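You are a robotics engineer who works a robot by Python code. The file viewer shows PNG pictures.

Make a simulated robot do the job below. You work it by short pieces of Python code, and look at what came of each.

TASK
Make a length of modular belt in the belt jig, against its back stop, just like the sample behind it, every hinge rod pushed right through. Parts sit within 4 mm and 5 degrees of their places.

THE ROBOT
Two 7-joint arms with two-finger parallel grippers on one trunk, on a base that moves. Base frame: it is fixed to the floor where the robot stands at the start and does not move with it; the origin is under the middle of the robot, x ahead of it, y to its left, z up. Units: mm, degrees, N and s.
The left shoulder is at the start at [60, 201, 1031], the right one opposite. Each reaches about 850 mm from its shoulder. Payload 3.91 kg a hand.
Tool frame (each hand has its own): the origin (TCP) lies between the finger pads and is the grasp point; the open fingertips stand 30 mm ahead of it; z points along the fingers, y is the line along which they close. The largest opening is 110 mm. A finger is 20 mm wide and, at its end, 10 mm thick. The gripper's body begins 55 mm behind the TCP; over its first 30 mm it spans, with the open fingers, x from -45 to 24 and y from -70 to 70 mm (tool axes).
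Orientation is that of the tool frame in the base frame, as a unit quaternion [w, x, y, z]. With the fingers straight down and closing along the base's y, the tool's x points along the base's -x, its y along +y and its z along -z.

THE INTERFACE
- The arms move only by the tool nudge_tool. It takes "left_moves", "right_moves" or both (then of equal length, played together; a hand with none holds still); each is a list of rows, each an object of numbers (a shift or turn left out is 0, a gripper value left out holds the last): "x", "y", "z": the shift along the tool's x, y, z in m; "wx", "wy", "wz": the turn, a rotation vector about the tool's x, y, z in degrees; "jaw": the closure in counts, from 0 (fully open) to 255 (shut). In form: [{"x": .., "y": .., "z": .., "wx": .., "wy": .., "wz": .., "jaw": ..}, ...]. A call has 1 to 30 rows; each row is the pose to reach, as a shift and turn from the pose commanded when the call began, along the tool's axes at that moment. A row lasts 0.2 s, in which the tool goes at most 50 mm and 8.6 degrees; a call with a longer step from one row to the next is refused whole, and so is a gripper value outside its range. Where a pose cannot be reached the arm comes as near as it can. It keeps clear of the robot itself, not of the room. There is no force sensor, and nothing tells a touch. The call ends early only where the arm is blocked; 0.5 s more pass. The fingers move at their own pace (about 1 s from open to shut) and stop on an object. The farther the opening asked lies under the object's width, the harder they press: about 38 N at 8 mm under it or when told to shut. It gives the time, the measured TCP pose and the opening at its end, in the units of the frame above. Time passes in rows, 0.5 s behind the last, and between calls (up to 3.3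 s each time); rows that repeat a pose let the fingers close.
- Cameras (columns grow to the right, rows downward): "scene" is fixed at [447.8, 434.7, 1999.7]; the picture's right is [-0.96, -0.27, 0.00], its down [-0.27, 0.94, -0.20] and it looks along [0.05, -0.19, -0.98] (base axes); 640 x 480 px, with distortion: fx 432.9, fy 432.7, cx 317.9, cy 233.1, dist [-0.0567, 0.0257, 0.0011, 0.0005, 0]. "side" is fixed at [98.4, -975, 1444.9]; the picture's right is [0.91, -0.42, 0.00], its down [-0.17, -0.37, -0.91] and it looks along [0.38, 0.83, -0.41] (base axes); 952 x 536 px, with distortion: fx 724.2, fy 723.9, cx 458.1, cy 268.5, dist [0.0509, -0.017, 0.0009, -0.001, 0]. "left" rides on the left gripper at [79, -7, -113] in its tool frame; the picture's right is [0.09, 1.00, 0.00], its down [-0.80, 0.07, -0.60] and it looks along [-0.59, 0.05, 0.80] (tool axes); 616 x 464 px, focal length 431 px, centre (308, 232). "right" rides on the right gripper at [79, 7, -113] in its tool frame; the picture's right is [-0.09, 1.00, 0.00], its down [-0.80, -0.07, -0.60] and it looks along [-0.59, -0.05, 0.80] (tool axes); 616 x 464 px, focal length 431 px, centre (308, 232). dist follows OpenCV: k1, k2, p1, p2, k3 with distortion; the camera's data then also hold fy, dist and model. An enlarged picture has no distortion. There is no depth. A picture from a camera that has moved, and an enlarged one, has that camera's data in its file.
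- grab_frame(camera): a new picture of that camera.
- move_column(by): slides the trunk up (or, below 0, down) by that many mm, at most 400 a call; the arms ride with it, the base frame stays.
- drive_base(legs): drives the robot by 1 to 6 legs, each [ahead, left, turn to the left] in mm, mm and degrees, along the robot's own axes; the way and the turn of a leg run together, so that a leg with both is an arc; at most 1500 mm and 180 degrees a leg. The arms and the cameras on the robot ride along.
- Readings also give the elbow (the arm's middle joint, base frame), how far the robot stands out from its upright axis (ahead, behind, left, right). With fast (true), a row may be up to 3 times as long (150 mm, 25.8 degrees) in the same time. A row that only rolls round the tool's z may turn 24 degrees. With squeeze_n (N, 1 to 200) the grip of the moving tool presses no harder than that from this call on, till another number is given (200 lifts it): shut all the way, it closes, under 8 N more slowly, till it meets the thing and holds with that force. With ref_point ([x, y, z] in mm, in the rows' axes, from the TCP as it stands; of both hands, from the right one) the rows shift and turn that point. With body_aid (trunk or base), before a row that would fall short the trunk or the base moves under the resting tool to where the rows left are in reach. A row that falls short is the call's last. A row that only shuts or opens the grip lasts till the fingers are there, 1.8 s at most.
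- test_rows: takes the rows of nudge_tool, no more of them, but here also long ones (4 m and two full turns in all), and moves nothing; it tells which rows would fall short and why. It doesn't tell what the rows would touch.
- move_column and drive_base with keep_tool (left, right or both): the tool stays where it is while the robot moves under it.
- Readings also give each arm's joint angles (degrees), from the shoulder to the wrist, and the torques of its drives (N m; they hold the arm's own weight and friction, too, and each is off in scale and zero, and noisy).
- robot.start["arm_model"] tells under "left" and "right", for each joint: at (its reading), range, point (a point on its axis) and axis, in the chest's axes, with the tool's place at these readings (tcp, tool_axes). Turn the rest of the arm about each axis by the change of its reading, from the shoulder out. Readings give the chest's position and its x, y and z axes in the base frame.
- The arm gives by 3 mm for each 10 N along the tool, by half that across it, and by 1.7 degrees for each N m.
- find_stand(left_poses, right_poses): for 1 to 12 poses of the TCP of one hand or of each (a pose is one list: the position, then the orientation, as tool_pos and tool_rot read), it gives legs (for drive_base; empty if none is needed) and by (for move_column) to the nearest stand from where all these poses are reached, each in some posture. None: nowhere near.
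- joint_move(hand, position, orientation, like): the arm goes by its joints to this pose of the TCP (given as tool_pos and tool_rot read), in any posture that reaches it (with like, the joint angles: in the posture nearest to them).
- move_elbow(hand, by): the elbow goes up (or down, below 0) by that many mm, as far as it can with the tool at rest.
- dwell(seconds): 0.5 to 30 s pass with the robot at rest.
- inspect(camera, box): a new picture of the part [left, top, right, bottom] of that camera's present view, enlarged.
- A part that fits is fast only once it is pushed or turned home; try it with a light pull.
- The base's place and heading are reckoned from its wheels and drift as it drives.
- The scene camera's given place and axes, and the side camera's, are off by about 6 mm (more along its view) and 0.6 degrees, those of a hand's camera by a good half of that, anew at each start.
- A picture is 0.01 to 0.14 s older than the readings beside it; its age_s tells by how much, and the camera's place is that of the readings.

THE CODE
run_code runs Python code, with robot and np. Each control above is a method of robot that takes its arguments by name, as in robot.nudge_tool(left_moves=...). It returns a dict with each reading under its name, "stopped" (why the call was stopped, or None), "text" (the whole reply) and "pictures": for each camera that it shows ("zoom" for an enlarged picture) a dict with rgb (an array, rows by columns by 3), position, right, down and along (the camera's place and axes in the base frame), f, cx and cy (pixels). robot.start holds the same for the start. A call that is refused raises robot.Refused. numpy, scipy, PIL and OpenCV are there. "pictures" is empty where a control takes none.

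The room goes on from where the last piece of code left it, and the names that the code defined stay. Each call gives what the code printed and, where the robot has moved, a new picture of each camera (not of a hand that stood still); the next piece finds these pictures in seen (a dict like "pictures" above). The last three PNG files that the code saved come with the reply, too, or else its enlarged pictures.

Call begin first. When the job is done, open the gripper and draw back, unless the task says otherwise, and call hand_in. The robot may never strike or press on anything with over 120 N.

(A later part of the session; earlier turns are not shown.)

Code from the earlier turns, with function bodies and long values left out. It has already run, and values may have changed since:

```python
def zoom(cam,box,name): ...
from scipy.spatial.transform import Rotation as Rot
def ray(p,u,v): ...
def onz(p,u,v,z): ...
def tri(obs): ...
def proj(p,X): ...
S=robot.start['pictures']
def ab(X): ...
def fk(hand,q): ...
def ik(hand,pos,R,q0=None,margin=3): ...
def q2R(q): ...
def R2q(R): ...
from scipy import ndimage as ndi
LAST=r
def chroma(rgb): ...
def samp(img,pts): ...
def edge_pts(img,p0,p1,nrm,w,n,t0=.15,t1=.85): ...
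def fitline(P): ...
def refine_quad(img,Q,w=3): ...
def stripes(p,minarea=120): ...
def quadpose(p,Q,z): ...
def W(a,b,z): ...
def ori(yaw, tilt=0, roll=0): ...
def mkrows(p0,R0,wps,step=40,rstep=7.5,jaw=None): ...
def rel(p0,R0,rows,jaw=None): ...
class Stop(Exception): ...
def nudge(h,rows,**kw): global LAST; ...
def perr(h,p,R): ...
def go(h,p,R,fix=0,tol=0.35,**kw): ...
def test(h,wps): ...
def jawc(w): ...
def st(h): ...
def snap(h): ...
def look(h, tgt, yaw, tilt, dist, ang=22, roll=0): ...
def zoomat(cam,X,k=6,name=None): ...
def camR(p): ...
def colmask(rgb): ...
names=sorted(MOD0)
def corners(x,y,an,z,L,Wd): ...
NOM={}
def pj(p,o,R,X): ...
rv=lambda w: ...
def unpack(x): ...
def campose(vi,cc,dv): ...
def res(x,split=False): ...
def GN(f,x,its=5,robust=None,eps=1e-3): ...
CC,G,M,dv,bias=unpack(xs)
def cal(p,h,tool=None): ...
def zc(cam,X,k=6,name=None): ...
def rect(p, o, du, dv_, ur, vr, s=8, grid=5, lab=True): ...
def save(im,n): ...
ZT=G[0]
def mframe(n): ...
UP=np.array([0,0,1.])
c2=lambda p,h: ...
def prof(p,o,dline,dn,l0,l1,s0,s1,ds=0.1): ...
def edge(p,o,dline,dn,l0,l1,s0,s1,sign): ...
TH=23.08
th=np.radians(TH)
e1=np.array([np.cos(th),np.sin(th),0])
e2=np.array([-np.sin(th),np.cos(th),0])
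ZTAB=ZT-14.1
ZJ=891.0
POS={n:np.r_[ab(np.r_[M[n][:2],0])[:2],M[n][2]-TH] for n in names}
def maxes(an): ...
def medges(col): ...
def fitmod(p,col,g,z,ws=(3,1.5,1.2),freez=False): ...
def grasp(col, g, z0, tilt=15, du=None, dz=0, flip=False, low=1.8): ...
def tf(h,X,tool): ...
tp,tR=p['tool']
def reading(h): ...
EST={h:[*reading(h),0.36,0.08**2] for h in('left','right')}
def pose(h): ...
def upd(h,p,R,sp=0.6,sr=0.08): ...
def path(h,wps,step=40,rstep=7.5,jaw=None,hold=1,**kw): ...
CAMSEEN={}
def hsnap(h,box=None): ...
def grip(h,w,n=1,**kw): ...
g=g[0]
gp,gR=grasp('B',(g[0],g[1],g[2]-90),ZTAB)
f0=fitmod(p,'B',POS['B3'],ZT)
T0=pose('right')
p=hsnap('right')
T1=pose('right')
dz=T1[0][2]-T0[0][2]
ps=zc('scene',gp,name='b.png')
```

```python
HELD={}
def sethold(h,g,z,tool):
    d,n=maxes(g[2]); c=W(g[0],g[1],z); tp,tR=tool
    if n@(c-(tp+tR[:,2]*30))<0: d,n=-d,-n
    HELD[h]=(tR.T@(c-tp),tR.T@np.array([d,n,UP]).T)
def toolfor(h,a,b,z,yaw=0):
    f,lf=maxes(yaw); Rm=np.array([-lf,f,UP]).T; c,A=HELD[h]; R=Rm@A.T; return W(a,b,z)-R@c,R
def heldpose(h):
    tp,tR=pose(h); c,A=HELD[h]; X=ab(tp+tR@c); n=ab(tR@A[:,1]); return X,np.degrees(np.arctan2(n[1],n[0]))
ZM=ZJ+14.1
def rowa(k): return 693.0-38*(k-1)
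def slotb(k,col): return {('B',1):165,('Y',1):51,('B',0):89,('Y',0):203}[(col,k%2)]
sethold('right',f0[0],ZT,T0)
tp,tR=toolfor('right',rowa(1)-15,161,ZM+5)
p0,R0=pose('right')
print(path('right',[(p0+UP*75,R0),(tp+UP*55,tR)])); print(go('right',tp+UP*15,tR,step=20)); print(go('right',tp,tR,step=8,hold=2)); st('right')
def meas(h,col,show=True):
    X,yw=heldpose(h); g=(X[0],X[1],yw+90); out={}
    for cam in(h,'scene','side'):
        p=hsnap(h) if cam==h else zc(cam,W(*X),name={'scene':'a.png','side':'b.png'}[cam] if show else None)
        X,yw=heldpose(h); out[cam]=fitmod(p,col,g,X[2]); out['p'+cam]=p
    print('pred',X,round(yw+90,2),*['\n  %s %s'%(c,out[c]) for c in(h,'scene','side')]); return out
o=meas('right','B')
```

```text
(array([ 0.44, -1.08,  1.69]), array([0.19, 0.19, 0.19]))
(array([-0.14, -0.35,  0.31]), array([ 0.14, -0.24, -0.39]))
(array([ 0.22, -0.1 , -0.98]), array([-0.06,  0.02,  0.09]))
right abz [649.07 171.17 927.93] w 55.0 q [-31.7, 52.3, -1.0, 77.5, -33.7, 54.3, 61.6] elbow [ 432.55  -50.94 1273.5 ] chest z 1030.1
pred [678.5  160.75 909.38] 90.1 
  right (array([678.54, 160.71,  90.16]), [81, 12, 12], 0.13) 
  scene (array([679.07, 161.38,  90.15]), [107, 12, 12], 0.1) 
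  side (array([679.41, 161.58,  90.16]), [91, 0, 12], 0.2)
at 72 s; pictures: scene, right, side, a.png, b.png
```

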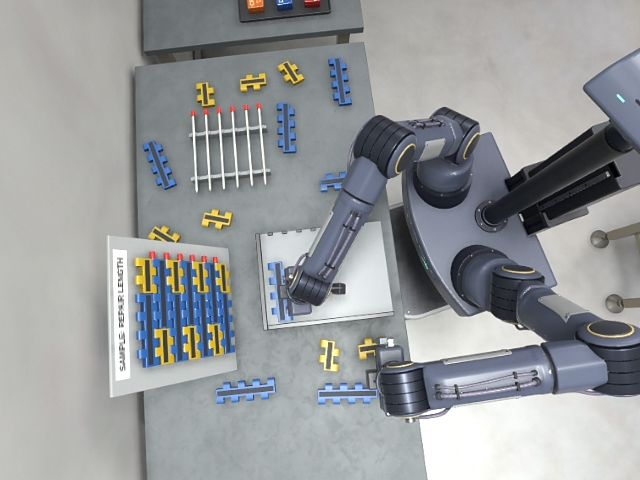

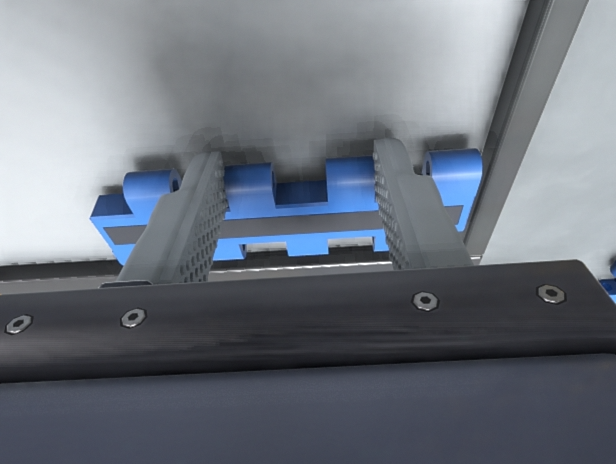

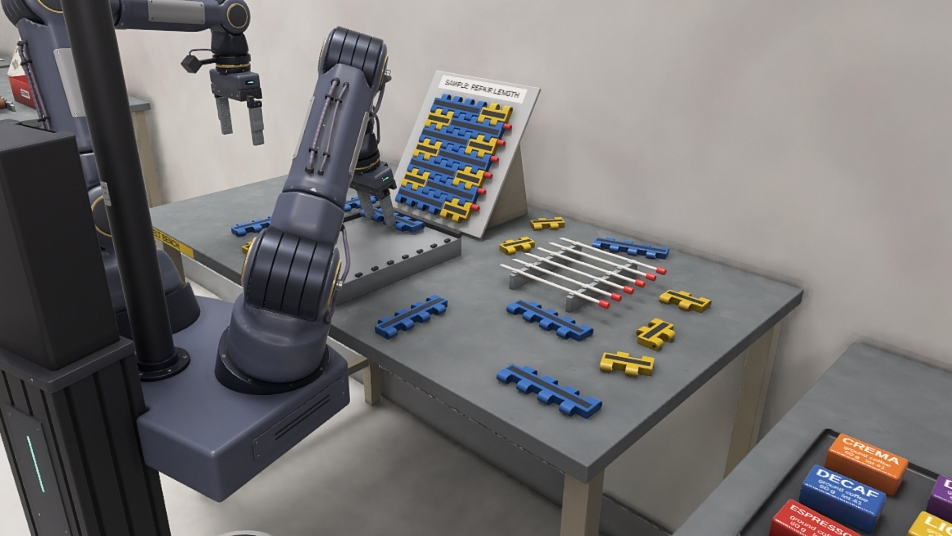

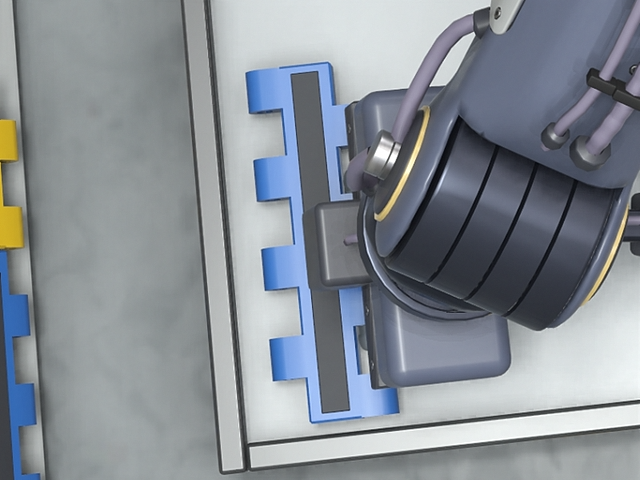

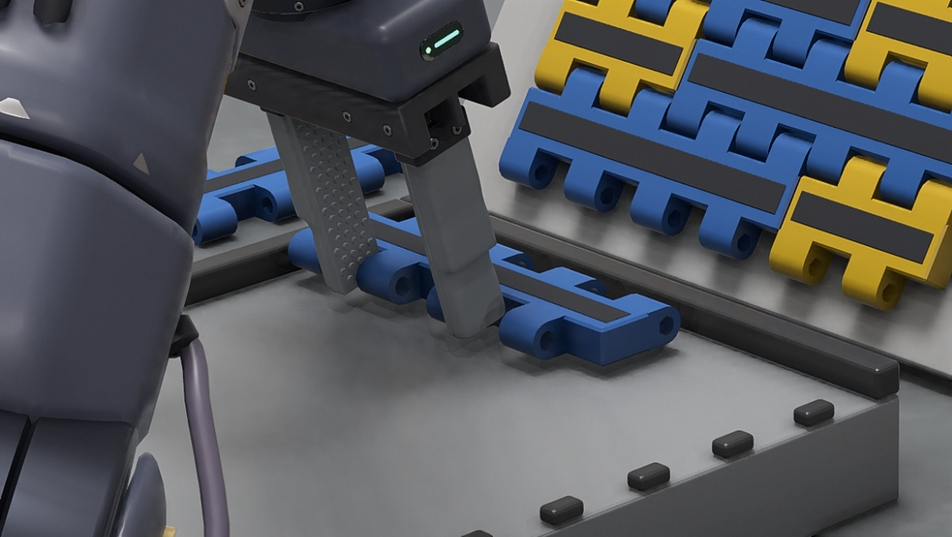

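```python
def sync(h,col,show=False,usez=True):
    hsnap(h); X,yw=heldpose(h); g=(X[0],X[1],yw+90)
    ps=zc('scene',W(*X),name='a.png' if show else None); fs=fitmod(ps,col,g,X[2])
    if fs is None or fs[1][0]<15 or max(fs[1][1:])<6: print('  no scene fit',fs,X); return None
    z=X[2]; dzs=None
    if usez:
        pd=zc('side',W(*X),name='b.png' if show else None); fd=fitmod(pd,col,fs[0],z)
        if fd is not None and fd[1][0]>20:
            vs=ab(W(*X)-ps['position']); vd=ab(W(*X)-pd['position']); k=vd[:2]/vd[2]-vs[:2]/vs[2]
            dzs=-(fd[0][0]-fs[0][0])/k[0]
            if abs(dzs)<2.5: z+=0.7*dzs; fs[0][:2]+=vs[:2]/vs[2]*0.7*dzs
    E=EST[h]; dy=(fs[0][2]-90-yw)*(0.8 if fs[1][0]>40 else 0.4); E[1]=rv(UP*dy)@E[1]; E[0]=W(fs[0][0],fs[0][1],z)-E[1]@HELD[h][0]; E[2]=min(E[2],0.25**2); E[3]=min(E[3],0.06**2)
    print('  sync',fs[0],fs[1],'z',round(z-ZM,2),'dz side',None if dzs is None else round(dzs,2),'was',X[:2],round(X[2]-ZM,2)); return fs[0]
def hgo(h,a,b,dz,yaw=0,**kw): return go(h,*toolfor(h,a,b,ZM+dz,yaw),**kw)
sync('right','B')
hgo('right',rowa(1)-4,165,1.2,step=5,hold=2); sync('right','B')
hgo('right',rowa(1)+0.4,165,0.6,step=2,hold=2); sync('right','B')
hgo('right',rowa(1)+0.4,165,-0.3,step=2,hold=2); sync('right','B',True)
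```

```text
sync [679.05 161.4   90.15] [107, 12, 12] z 4.43 dz side 0.21 was [678.5  160.75] 4.28
  sync [689.1  165.01  90.14] [105, 12, 12] z 1.57 dz side 0.72 was [688.8  164.77] 1.06
  sync [692.62 165.72  89.71] [105, 12, 12] z 0.75 dz side 0.4 was [693.02 164.83] 0.47
  sync [692.91 164.93  90.01] [105, 12, 12] z -0.03 dz side 0.21 was [693.28 164.95] -0.18
at 75 s; pictures: scene, right, side, a.png, b.png
```

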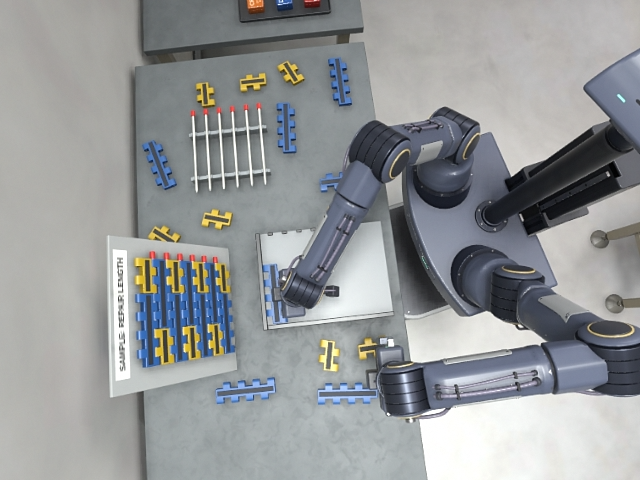

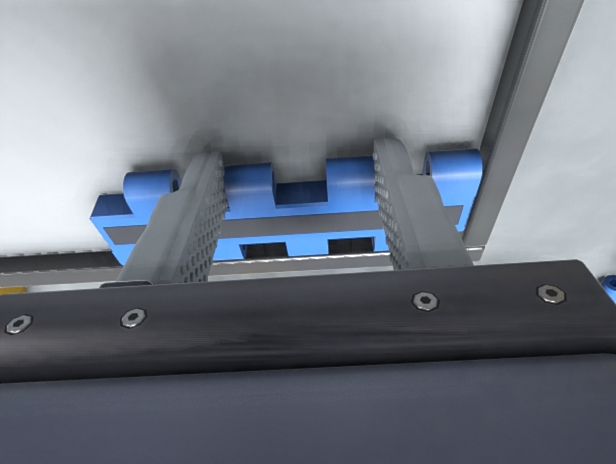

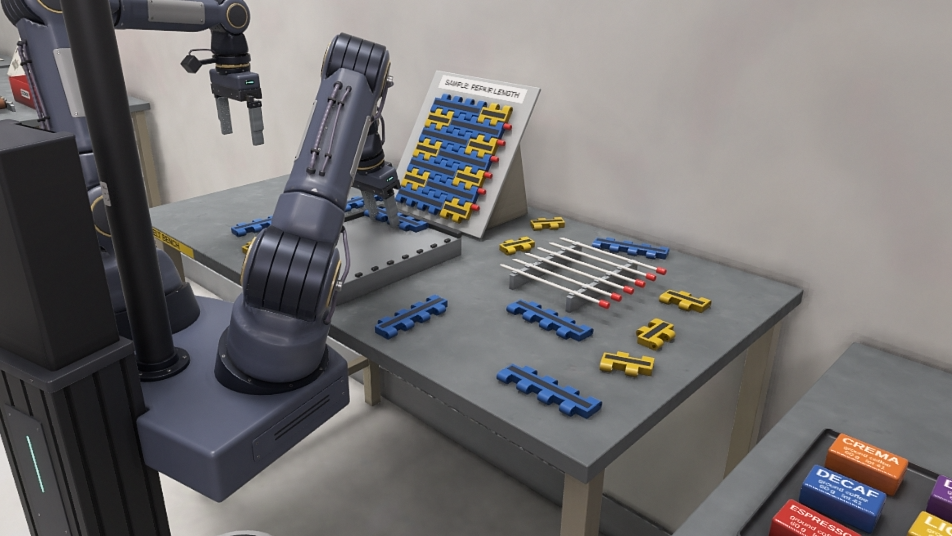

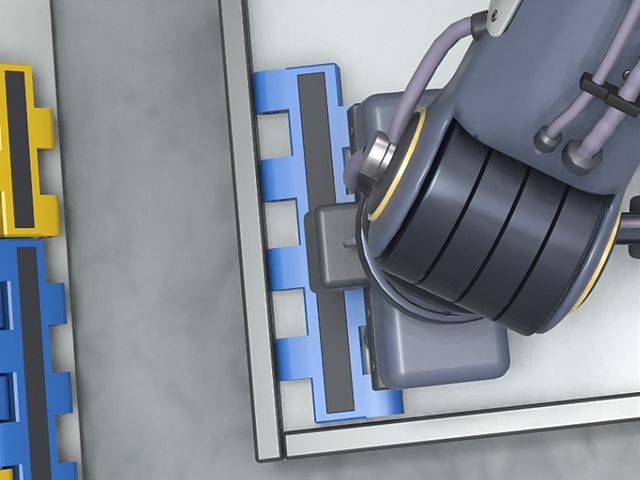

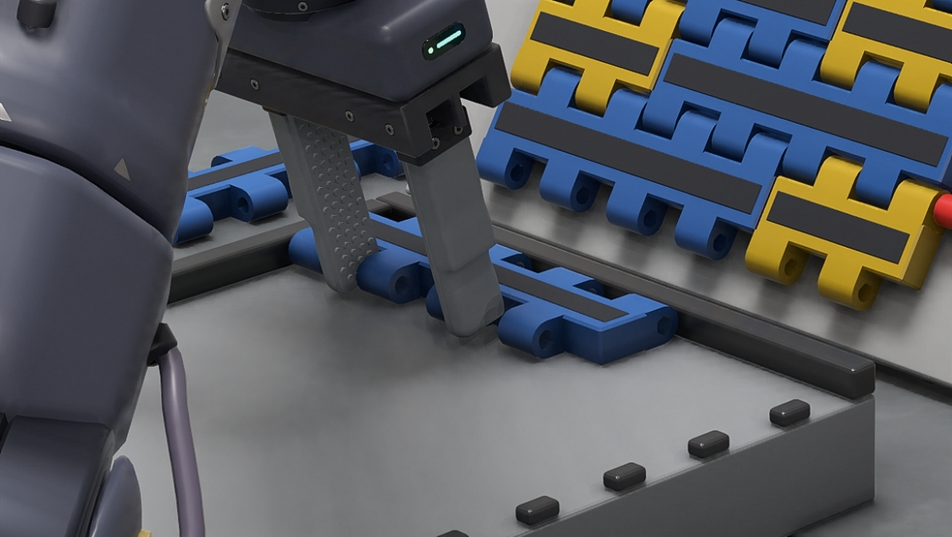

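```python
WID={'B':55.8,'Y':17.8}
BELT={}
def release(h,col,back=6,up=70):
    grip(h,WID[col]+8,2); p,R=pose(h)
    path(h,[(p-e1*back+UP*4,R),(p-e1*(back+6)+UP*22,R)],step=8,hold=0); go(h,p-e1*(back+10)+UP*up,R,hold=0)
def scan(keys=None,show=None):
    for key in (keys or BELT):
        k,col=key; g=BELT.get(key,(rowa(k),slotb(k,col),90)); ps=zc('scene',W(g[0],g[1],ZM)); f=fitmod(ps,col,g,ZM)
        if f is not None and f[1][0]>15 and max(f[1][1:])>5: BELT[key]=f[0]
        print(key,None if f is None else (f[0]-[rowa(k),slotb(k,col),90],f[1]))
    if show: zc('scene',W(*show,ZM),k=4,name='a.png')
release('right','B'); scan([(1,'B')])
def hover(h,n,yaw,tilt=15,du=None,via=(),flip=False,hi=130):
    col=n[0]; g=POS[n]; yw=g[2]+90+180*np.round((yaw-g[2]-90)/180); gp,gR=grasp(col,(g[0],g[1],yw),ZTAB,tilt,du,flip=flip)
    p0,R0=pose(h); wps=list(via)+[(gp+UP*hi,gR)]
    t=test(h,wps+[(gp,gR)])
    if 'every row' not in t: print(t); raise Stop(t)
    path(h,wps,jaw=jawc(WID[col]+10),hold=0); go(h,gp+UP*32,gR,step=30,hold=2); st(h)
    p=hsnap(h); f=fitmod(p,col,g,ZT); print(n,g,f); return dict(h=h,n=n,yw=yw,tilt=tilt,du=du,flip=flip)
p0,R0=pose('right')
J=hover('right','Y4',72,via=[(W(640,60,1020),ori(20,15))])
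```

```text
(1, 'B') (array([-0.11, -0.28,  0.  ]), [120, 12, 12])
right abz [836.53 -87.25 916.01] w 27.7 q [13.4, 58.5, 17.9, 44.5, -22.6, 71.0, -60.3] elbow [ 519.19 -221.35 1175.5 ] chest z 1030.1
Y4 [837.32 -56.1  -17.64] (array([838.26, -57.56, -17.63]), [46, 0, 12], 0.14)
at 82 s; pictures: scene, right, side, 185_zoom.png
```

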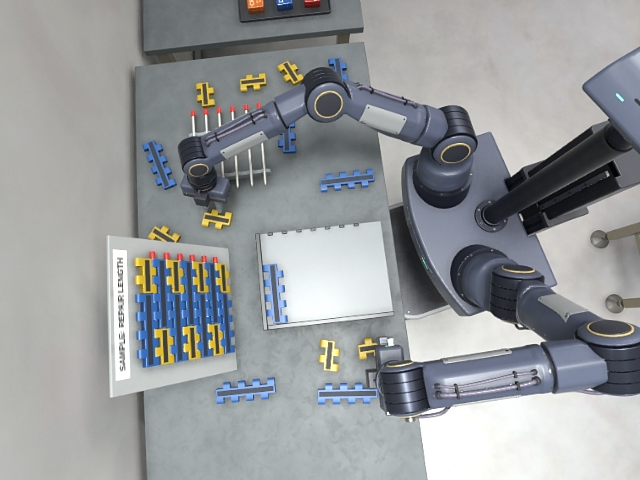

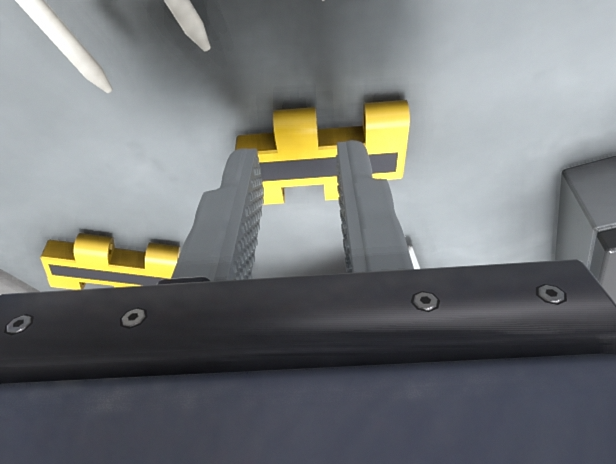

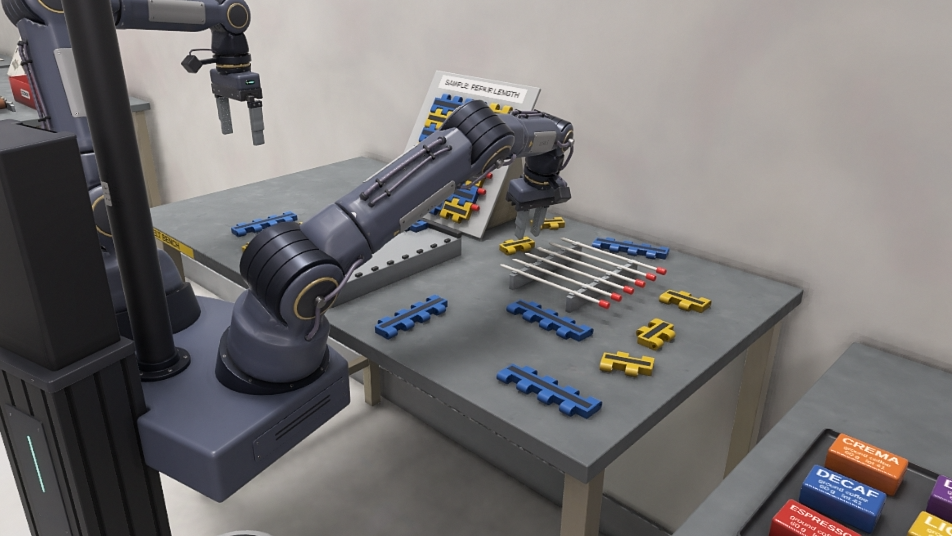

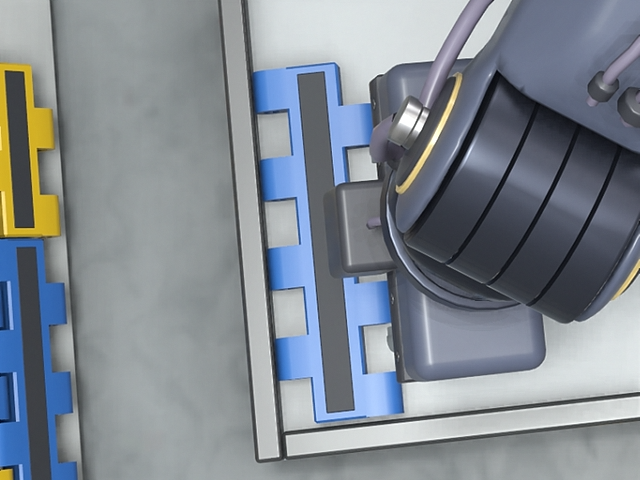

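```python
def okfit(f): return f is not None and f[1][0]>15 and max(f[1][1:])>5
def pick(J,lift=25):
    h,n=J['h'],J['n']; col=n[0]; g=POS[n]
    def tgt():
        p=hsnap(h); f=fitmod(p,col,g,ZT)
        gg=f[0] if okfit(f) else g
        if not okfit(f): print('  no hand fit',f)
        assert np.linalg.norm(gg[:2]-g[:2])<4,(gg,g)
        return gg,grasp(col,(gg[0],gg[1],J['yw']+(gg[2]-g[2])*0.5),ZTAB,J['tilt'],J['du'],flip=J['flip'])
    gg,(gp,gR)=tgt(); go(h,gp+UP*15,gR,step=15,hold=2)
    gg,(gp,gR)=tgt(); e=go(h,gp,gR,step=6,hold=2); print('  down err',e[0],gg-g)
    assert e[0][2]<2.0
    w=grip(h,WID[col]-10,2); p=hsnap(h); f0=fitmod(p,col,gg,ZT); T0=pose(h); print('  width',w,f0)
    assert abs(w-WID[col])<3.5
    sethold(h,f0[0] if okfit(f0) else gg,ZT,T0)
    go(h,T0[0]+UP*lift,T0[1],step=12,hold=1); p=hsnap(h); X,yw=heldpose(h); f=fitmod(p,col,(X[0],X[1],yw+90),X[2])
    print('  lifted slip',None if f is None else (f[0]-[X[0],X[1],yw+90],f[1]),LAST[h+'_gripper_width'])
def carry(h,k,col,via=(),up=85,db=None):
    b=slotb(k,col); db=(-3 if b>127 else 0) if db is None else db
    p0,R0=pose(h); tp,tR=toolfor(h,rowa(k)-20,b+db,ZM+9)
    wps=[(p0+UP*up,R0)]+list(via)+[(tp+UP*55,tR)]
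    t=test(h,wps+[(tp,tR)])
    if 'every row' not in t: print(t); raise Stop(t)
    path(h,wps,hold=0); go(h,tp+UP*10,tR,step=20); sync(h,col); st(h)
pick(J)
carry('right',1,'Y',via=[(W(680,-20,1000),ori(30,15))])
hgo('right',rowa(1)-19,51,7,step=6,hold=2); sync('right','Y',True)
```

```text
down err [-0.32  0.26  0.05] [ 0.54 -1.41 -0.04]
  width 16.8 (array([837.98, -57.74, -17.08]), [34, 0, 12], 0.21)
  lifted slip (array([-0.02,  0.01, -0.07]), [33, 12, 0]) 16.8
  no scene fit None [672.96  50.65 924.17]
right abz [642.61  41.96 943.6 ] w 7.9 q [-22.9, 35.6, -3.3, 97.1, -35.2, 46.2, 54.8] elbow [ 404.18 -141.25 1318.5 ] chest z 1033.4
  no scene fit None [673.9   51.   912.44]
at 92 s; pictures: scene, right, side, a.png
```

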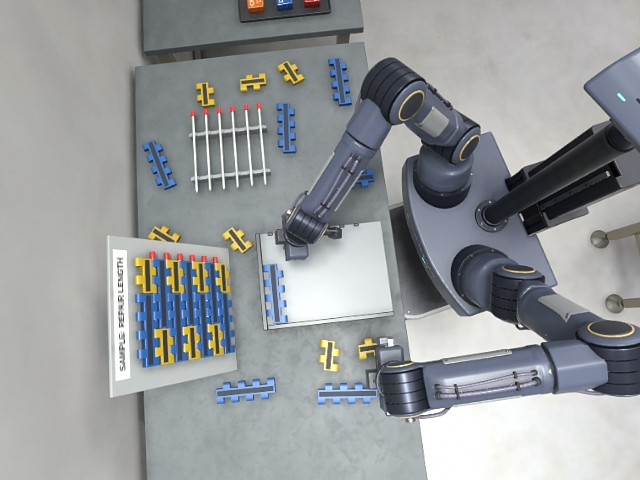

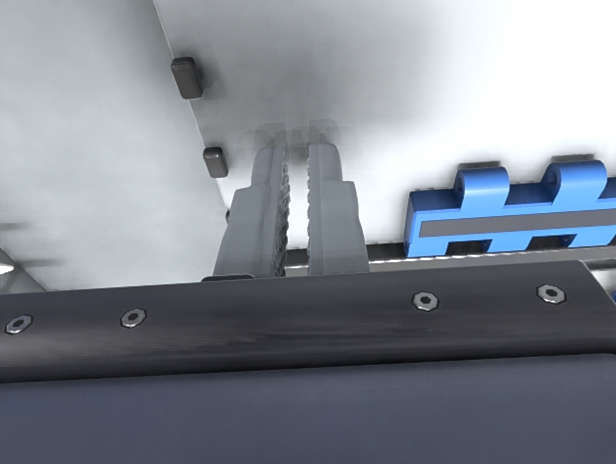

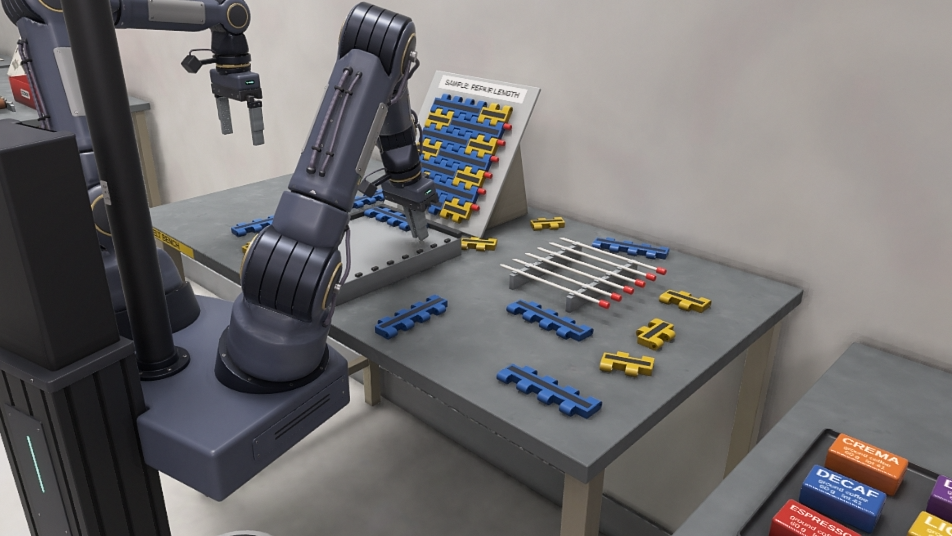

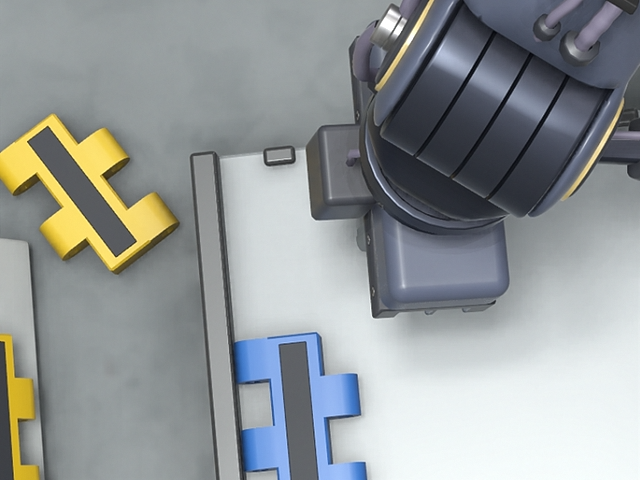

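```python
p0,R0=pose('right'); go('right',p0+UP*70-e1*30,R0)
ps=zc('scene',W(778,10,ZT))
for col,Q in stripes(ps,400):
    c,an,L,Wd=quadpose(ps,Q,ZT); print(col,ab(c),an-TH,L,Wd)
    if col=='Y' and abs(L-67.6)<1.5: POS['Y4']=fitmod(ps,'Y',(*ab(c)[:2],an-TH),ZT)[0]
print(POS['Y4'])
save(rect(ps,W(0,0,855),-e2,e1,(-90,70),(700,860),s=5,grid=10),'a.png')
pd=zc('side',W(790,20,880),name='b.png'); print(fitmod(pd,'Y',POS['Y4'],ZT)); scan()
print(ab(tri([(cal(S['scene'],'scene'),108,235),(cal(S['side'],'side'),541,87)])[0]),ab(tri([(cal(S['scene'],'scene'),110,397),(cal(S['side'],'side'),437,70)])[0]))
```

```text
Y [785.46   8.51 864.94] 122.24506028632472 67.85455886687281 11.804019964905967
[785.47   8.51 122.23]
(array([785.45,   8.64, 122.15]), [63, 12, 12], 0.26)
(1, 'B') (array([-0.13, -0.28,  0.  ]), [140, 12, 12])
[ 998.45   26.87 1155.96] [ 999.98  345.88 1155.25]
at 93 s; pictures: scene, right, side, a.png, b.png
```

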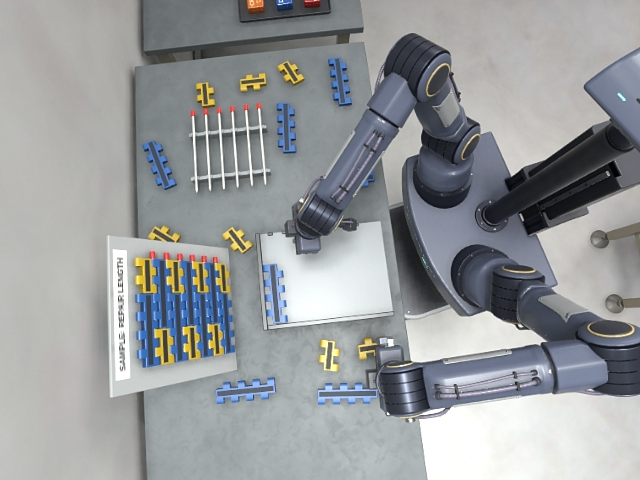

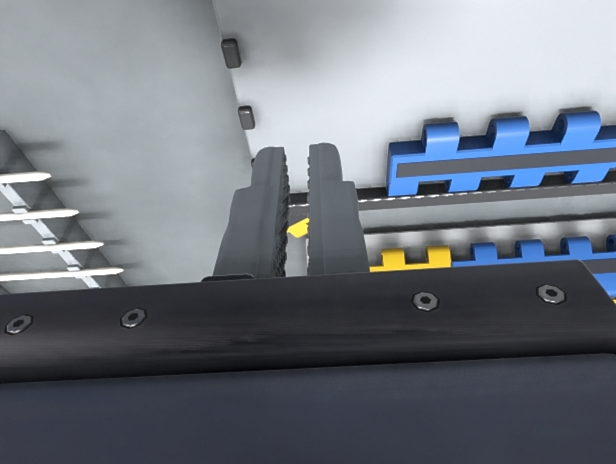

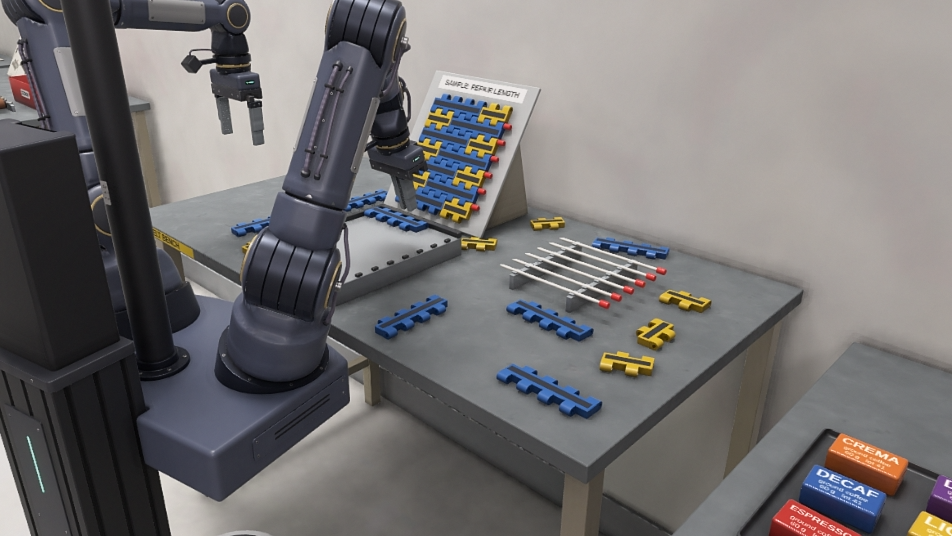

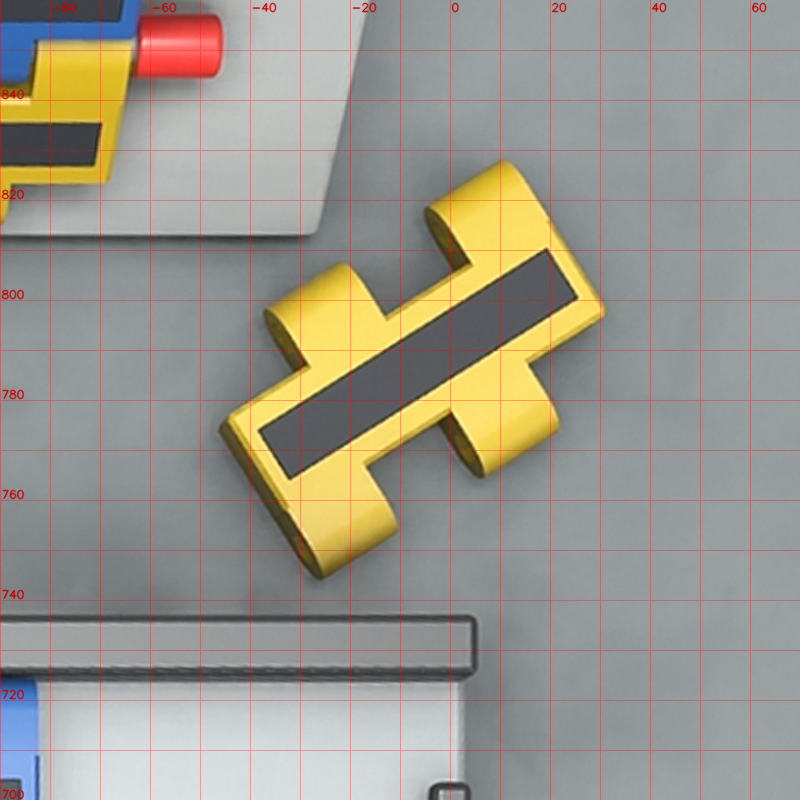

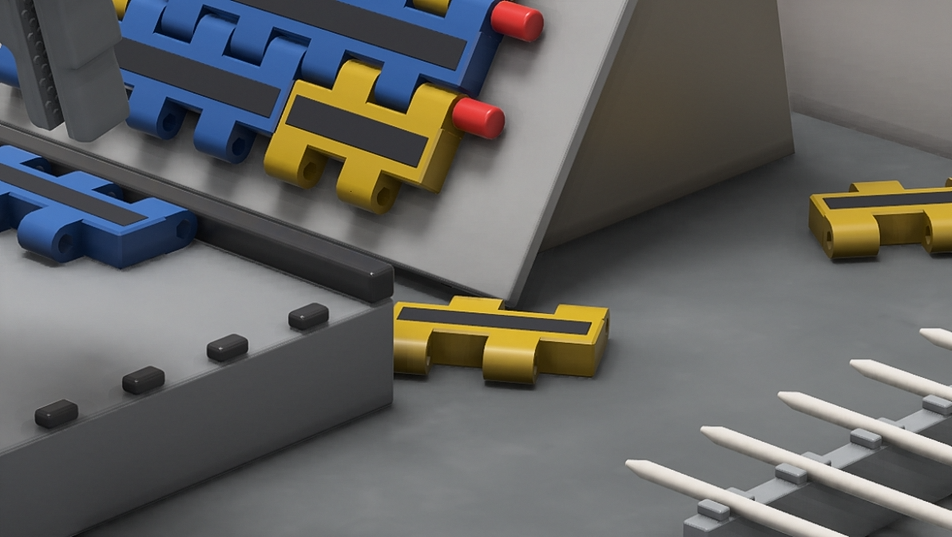

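```python
def grasp_ends(g,z0,tilt=15,low=1.6,flip=False):
    f,lf=maxes(g[2]); t=np.radians(tilt); T=W(g[0],g[1],z0+low+10*abs(np.sin(t)))+f*(4*np.tan(t))
    R=ori(g[2],tilt) if not flip else ori(g[2]+180,-tilt); return T-R[:,2]*30,R
def hover_e(h,n,yaw,tilt=15,via=(),hi=130,flip=False):
    g=POS[n]; yw=g[2]+90+180*np.round((yaw-g[2]-90)/180); gp,gR=grasp_ends((g[0],g[1],yw),ZTAB,tilt,flip=flip)
    wps=list(via)+[(gp+UP*hi,gR)]; t=test(h,wps+[(gp,gR)])
    if 'every row' not in t: print(t); raise Stop(t)
    path(h,wps,jaw=jawc(86),hold=0); go(h,gp+UP*32,gR,step=25,hold=2); st(h)
    p=hsnap(h); print(n,g,fitmod(p,'Y',g,ZT)); return dict(h=h,n=n,yw=yw,tilt=tilt,flip=flip)
def slip(h,col):
    p=hsnap(h); X,yw=heldpose(h); f=fitmod(p,col,(X[0],X[1],yw+90),X[2])
    print('  slip',None if f is None else (f[0]-[X[0],X[1],yw+90],f[1]),'w',LAST[h+'_gripper_width'])
def pick_e(J,lift=25):
    h,n=J['h'],J['n']; g=POS[n]
    p=hsnap(h); f=fitmod(p,'Y',g,ZT); gg=(f[0]+g)/2 if okfit(f) else g
    assert np.linalg.norm(gg[:2]-g[:2])<3
    gp,gR=grasp_ends((gg[0],gg[1],J['yw']),ZTAB,J['tilt'],flip=J['flip'])
    go(h,gp+UP*6,gR,step=10,hold=1); hsnap(h); e=go(h,gp,gR,step=4,hold=2); print('  down err',e[0]); assert e[0][2]<2.2
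    w=grip(h,62,2); p=hsnap(h); f0=fitmod(p,'Y',gg,ZT); T0=pose(h); print('  width',w,f0); assert abs(w-74.8)<3.5
    g1=f0[0] if (f0 is not None and f0[1][0]>15) else gg
    d,n_=maxes(J['yw']+(g1[2]-g[2])-90); c=W(g1[0],g1[1],ZT); c=c+d*((T0[0]-c)@d)
    HELD[h]=(T0[1].T@(c-T0[0]),T0[1].T@np.array([d,n_,UP]).T)
    go(h,T0[0]+UP*lift,T0[1],step=10,hold=1); slip(h,'Y')
J=hover_e('right','Y4',32,tilt=10,hi=110)
zc('side',W(785,8,900),k=4,name='a.png')
```

```text
right abz [782.22   6.97 916.26] w 85.6 q [-2.4, 52.6, 7.6, 63.3, -27.6, 58.8, -1.5] elbow [ 498.59 -160.5  1226.4 ] chest z 1031.2
Y4 [785.47   8.51 122.23] (array([785.16,   7.54, 122.15]), [64, 12, 12], 0.07)
at 96 s; pictures: scene, right, side, a.png
```

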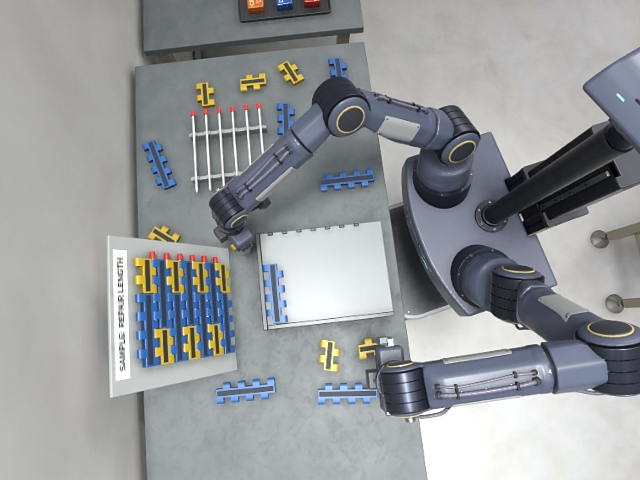

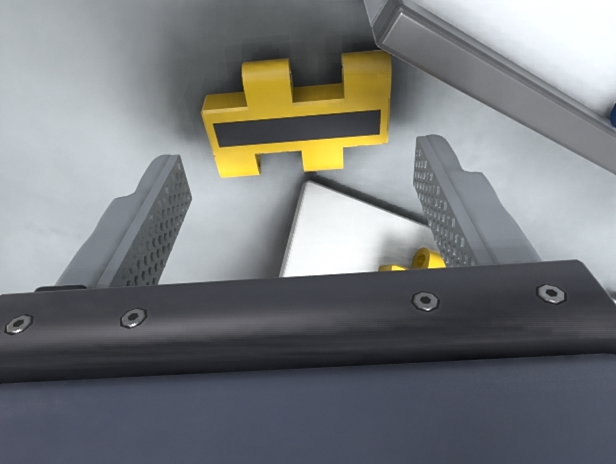

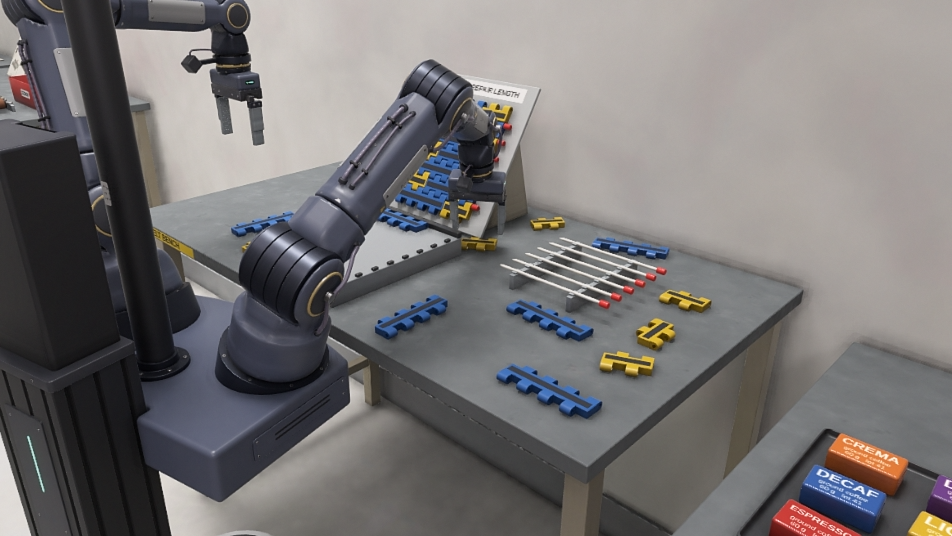

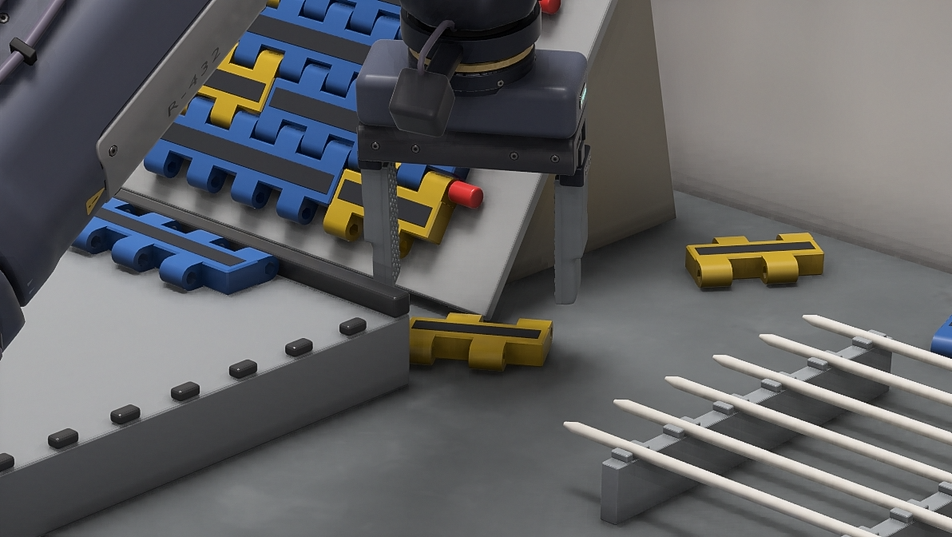

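```python
pick_e(J)
h='right'; p0,R0=pose(h); go(h,p0+UP*45,R0,step=15,hold=0); slip(h,'Y')
hgo(h,610,90,28,step=20,rstep=4); slip(h,'Y')
def setdown(h,a,b,col='Y',w=86):
    hgo(h,a,b,6,step=10,hold=2); hsnap(h); sync(h,col); hgo(h,a,b,-0.2,step=3,hold=2); grip(h,w,2)
    p,R=pose(h); go(h,p+UP*22,R,step=10,hold=0)
setdown(h,610,90)
```

```text
down err [-0.1  -0.13  0.09]
  width 73.9 (array([787.2 ,   8.29, 122.41]), [64, 12, 12], 0.17)
  slip (array([ 0.38, -0.6 ,  0.03]), [64, 12, 12]) w 73.9
  slip (array([ 0.39, -0.6 , -0.02]), [64, 12, 12]) w 73.9
  slip (array([-0.  , -0.74,  0.14]), [64, 12, 12]) w 73.9
  no scene fit None [609.62  90.32 910.46]
at 108 s; pictures: scene, right, side, 234_zoom.png
```

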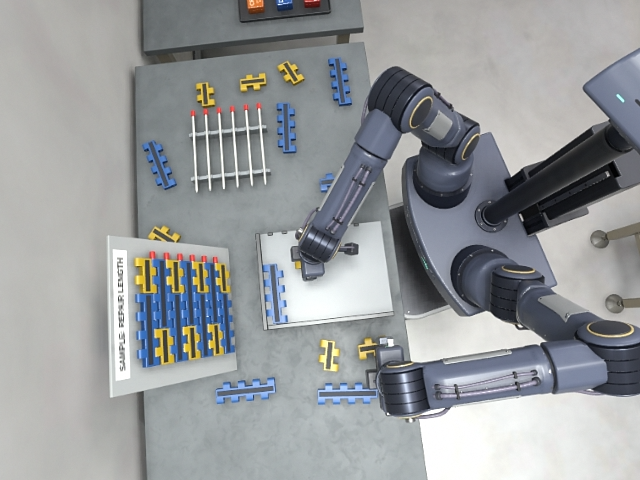

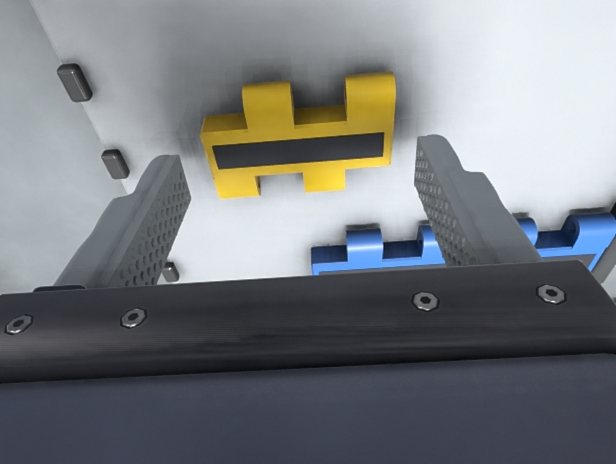

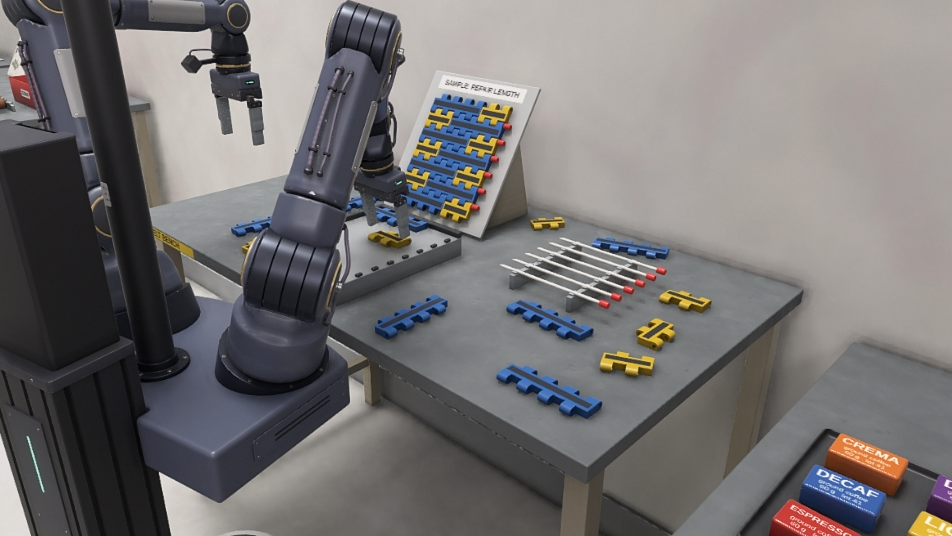

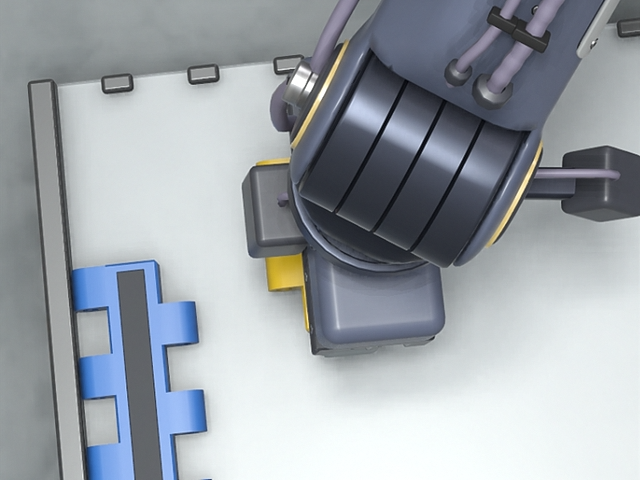

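```python
CC['right'][1]+=0.7
def regrip(h,col,g,tilt=15,low=1.3,lift=3):
    g=np.array(g,float); f=fitmod(hsnap(h),col,g,ZM); g=f[0] if okfit(f) else g
    gp,gR=grasp(col,(g[0],g[1],g[2]-90),ZJ,tilt,low=low); go(h,gp+UP*18,gR,step=15,jaw=jawc(WID[col]+10),hold=4)
    f=fitmod(hsnap(h),col,g,ZM); print('  regrip',g,f,LAST[h+'_gripper_width']); g=f[0] if okfit(f) else g
    assert abs(LAST[h+'_gripper_width']-WID[col]-10)<2.5
    gp,gR=grasp(col,(g[0],g[1],g[2]-90),ZJ,tilt,low=low); e=go(h,gp,gR,step=6,hold=2); assert e[0][2]<2.0,e
    w=grip(h,WID[col]-10,2); f0=fitmod(hsnap(h),col,g,ZM); T0=pose(h); print('  width',w,f0,e[0]); assert abs(w-WID[col])<3.5
    sethold(h,f0[0] if okfit(f0) else g,ZM,T0); print('  in tool',HELD[h][0])
    if lift: go(h,T0[0]+UP*lift,T0[1],step=3,hold=1); slip(h,col)
regrip(h,'Y',(610,90,90),lift=4)
for yw,a,b in[(25,600,100),(-20,580,110),(0,620,80)]:
    hgo(h,a,b,4,yaw=yw); slip(h,'Y')
LAST=robot.dwell(seconds=5); slip(h,'Y'); sync(h,'Y',True)
```

```text
regrip [609.13  90.06  89.96] (array([607.86,  90.16,  89.98]), [41, 12, 0], 0.12) 27.5
  width 16.8 (array([607.18,  89.81,  89.65]), [32, 12, 0], 0.17) [ 0.08 -0.15 -0.02]
  in tool [-23.72   9.34  25.85]
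  slip (array([-0.02, -0.06, -0.03]), [30, 12, 0]) w 16.8
  slip (array([-0.04, -0.01, -0.03]), [31, 12, 0]) w 16.8
  slip (array([-0.11,  0.03, -0.07]), [32, 12, 0]) w 16.8
  slip (array([-0.11,  0.04, -0.02]), [31, 12, 0]) w 16.8
  slip (array([-0.13,  0.02, -0.13]), [31, 12, 0]) w 16.8
  sync [621.64  79.65  90.1 ] [51, 12, 6] z 2.66 dz side -0.83 was [620.41  79.12] 3.24
at 121 s; pictures: scene, right, side, a.png, b.png
```

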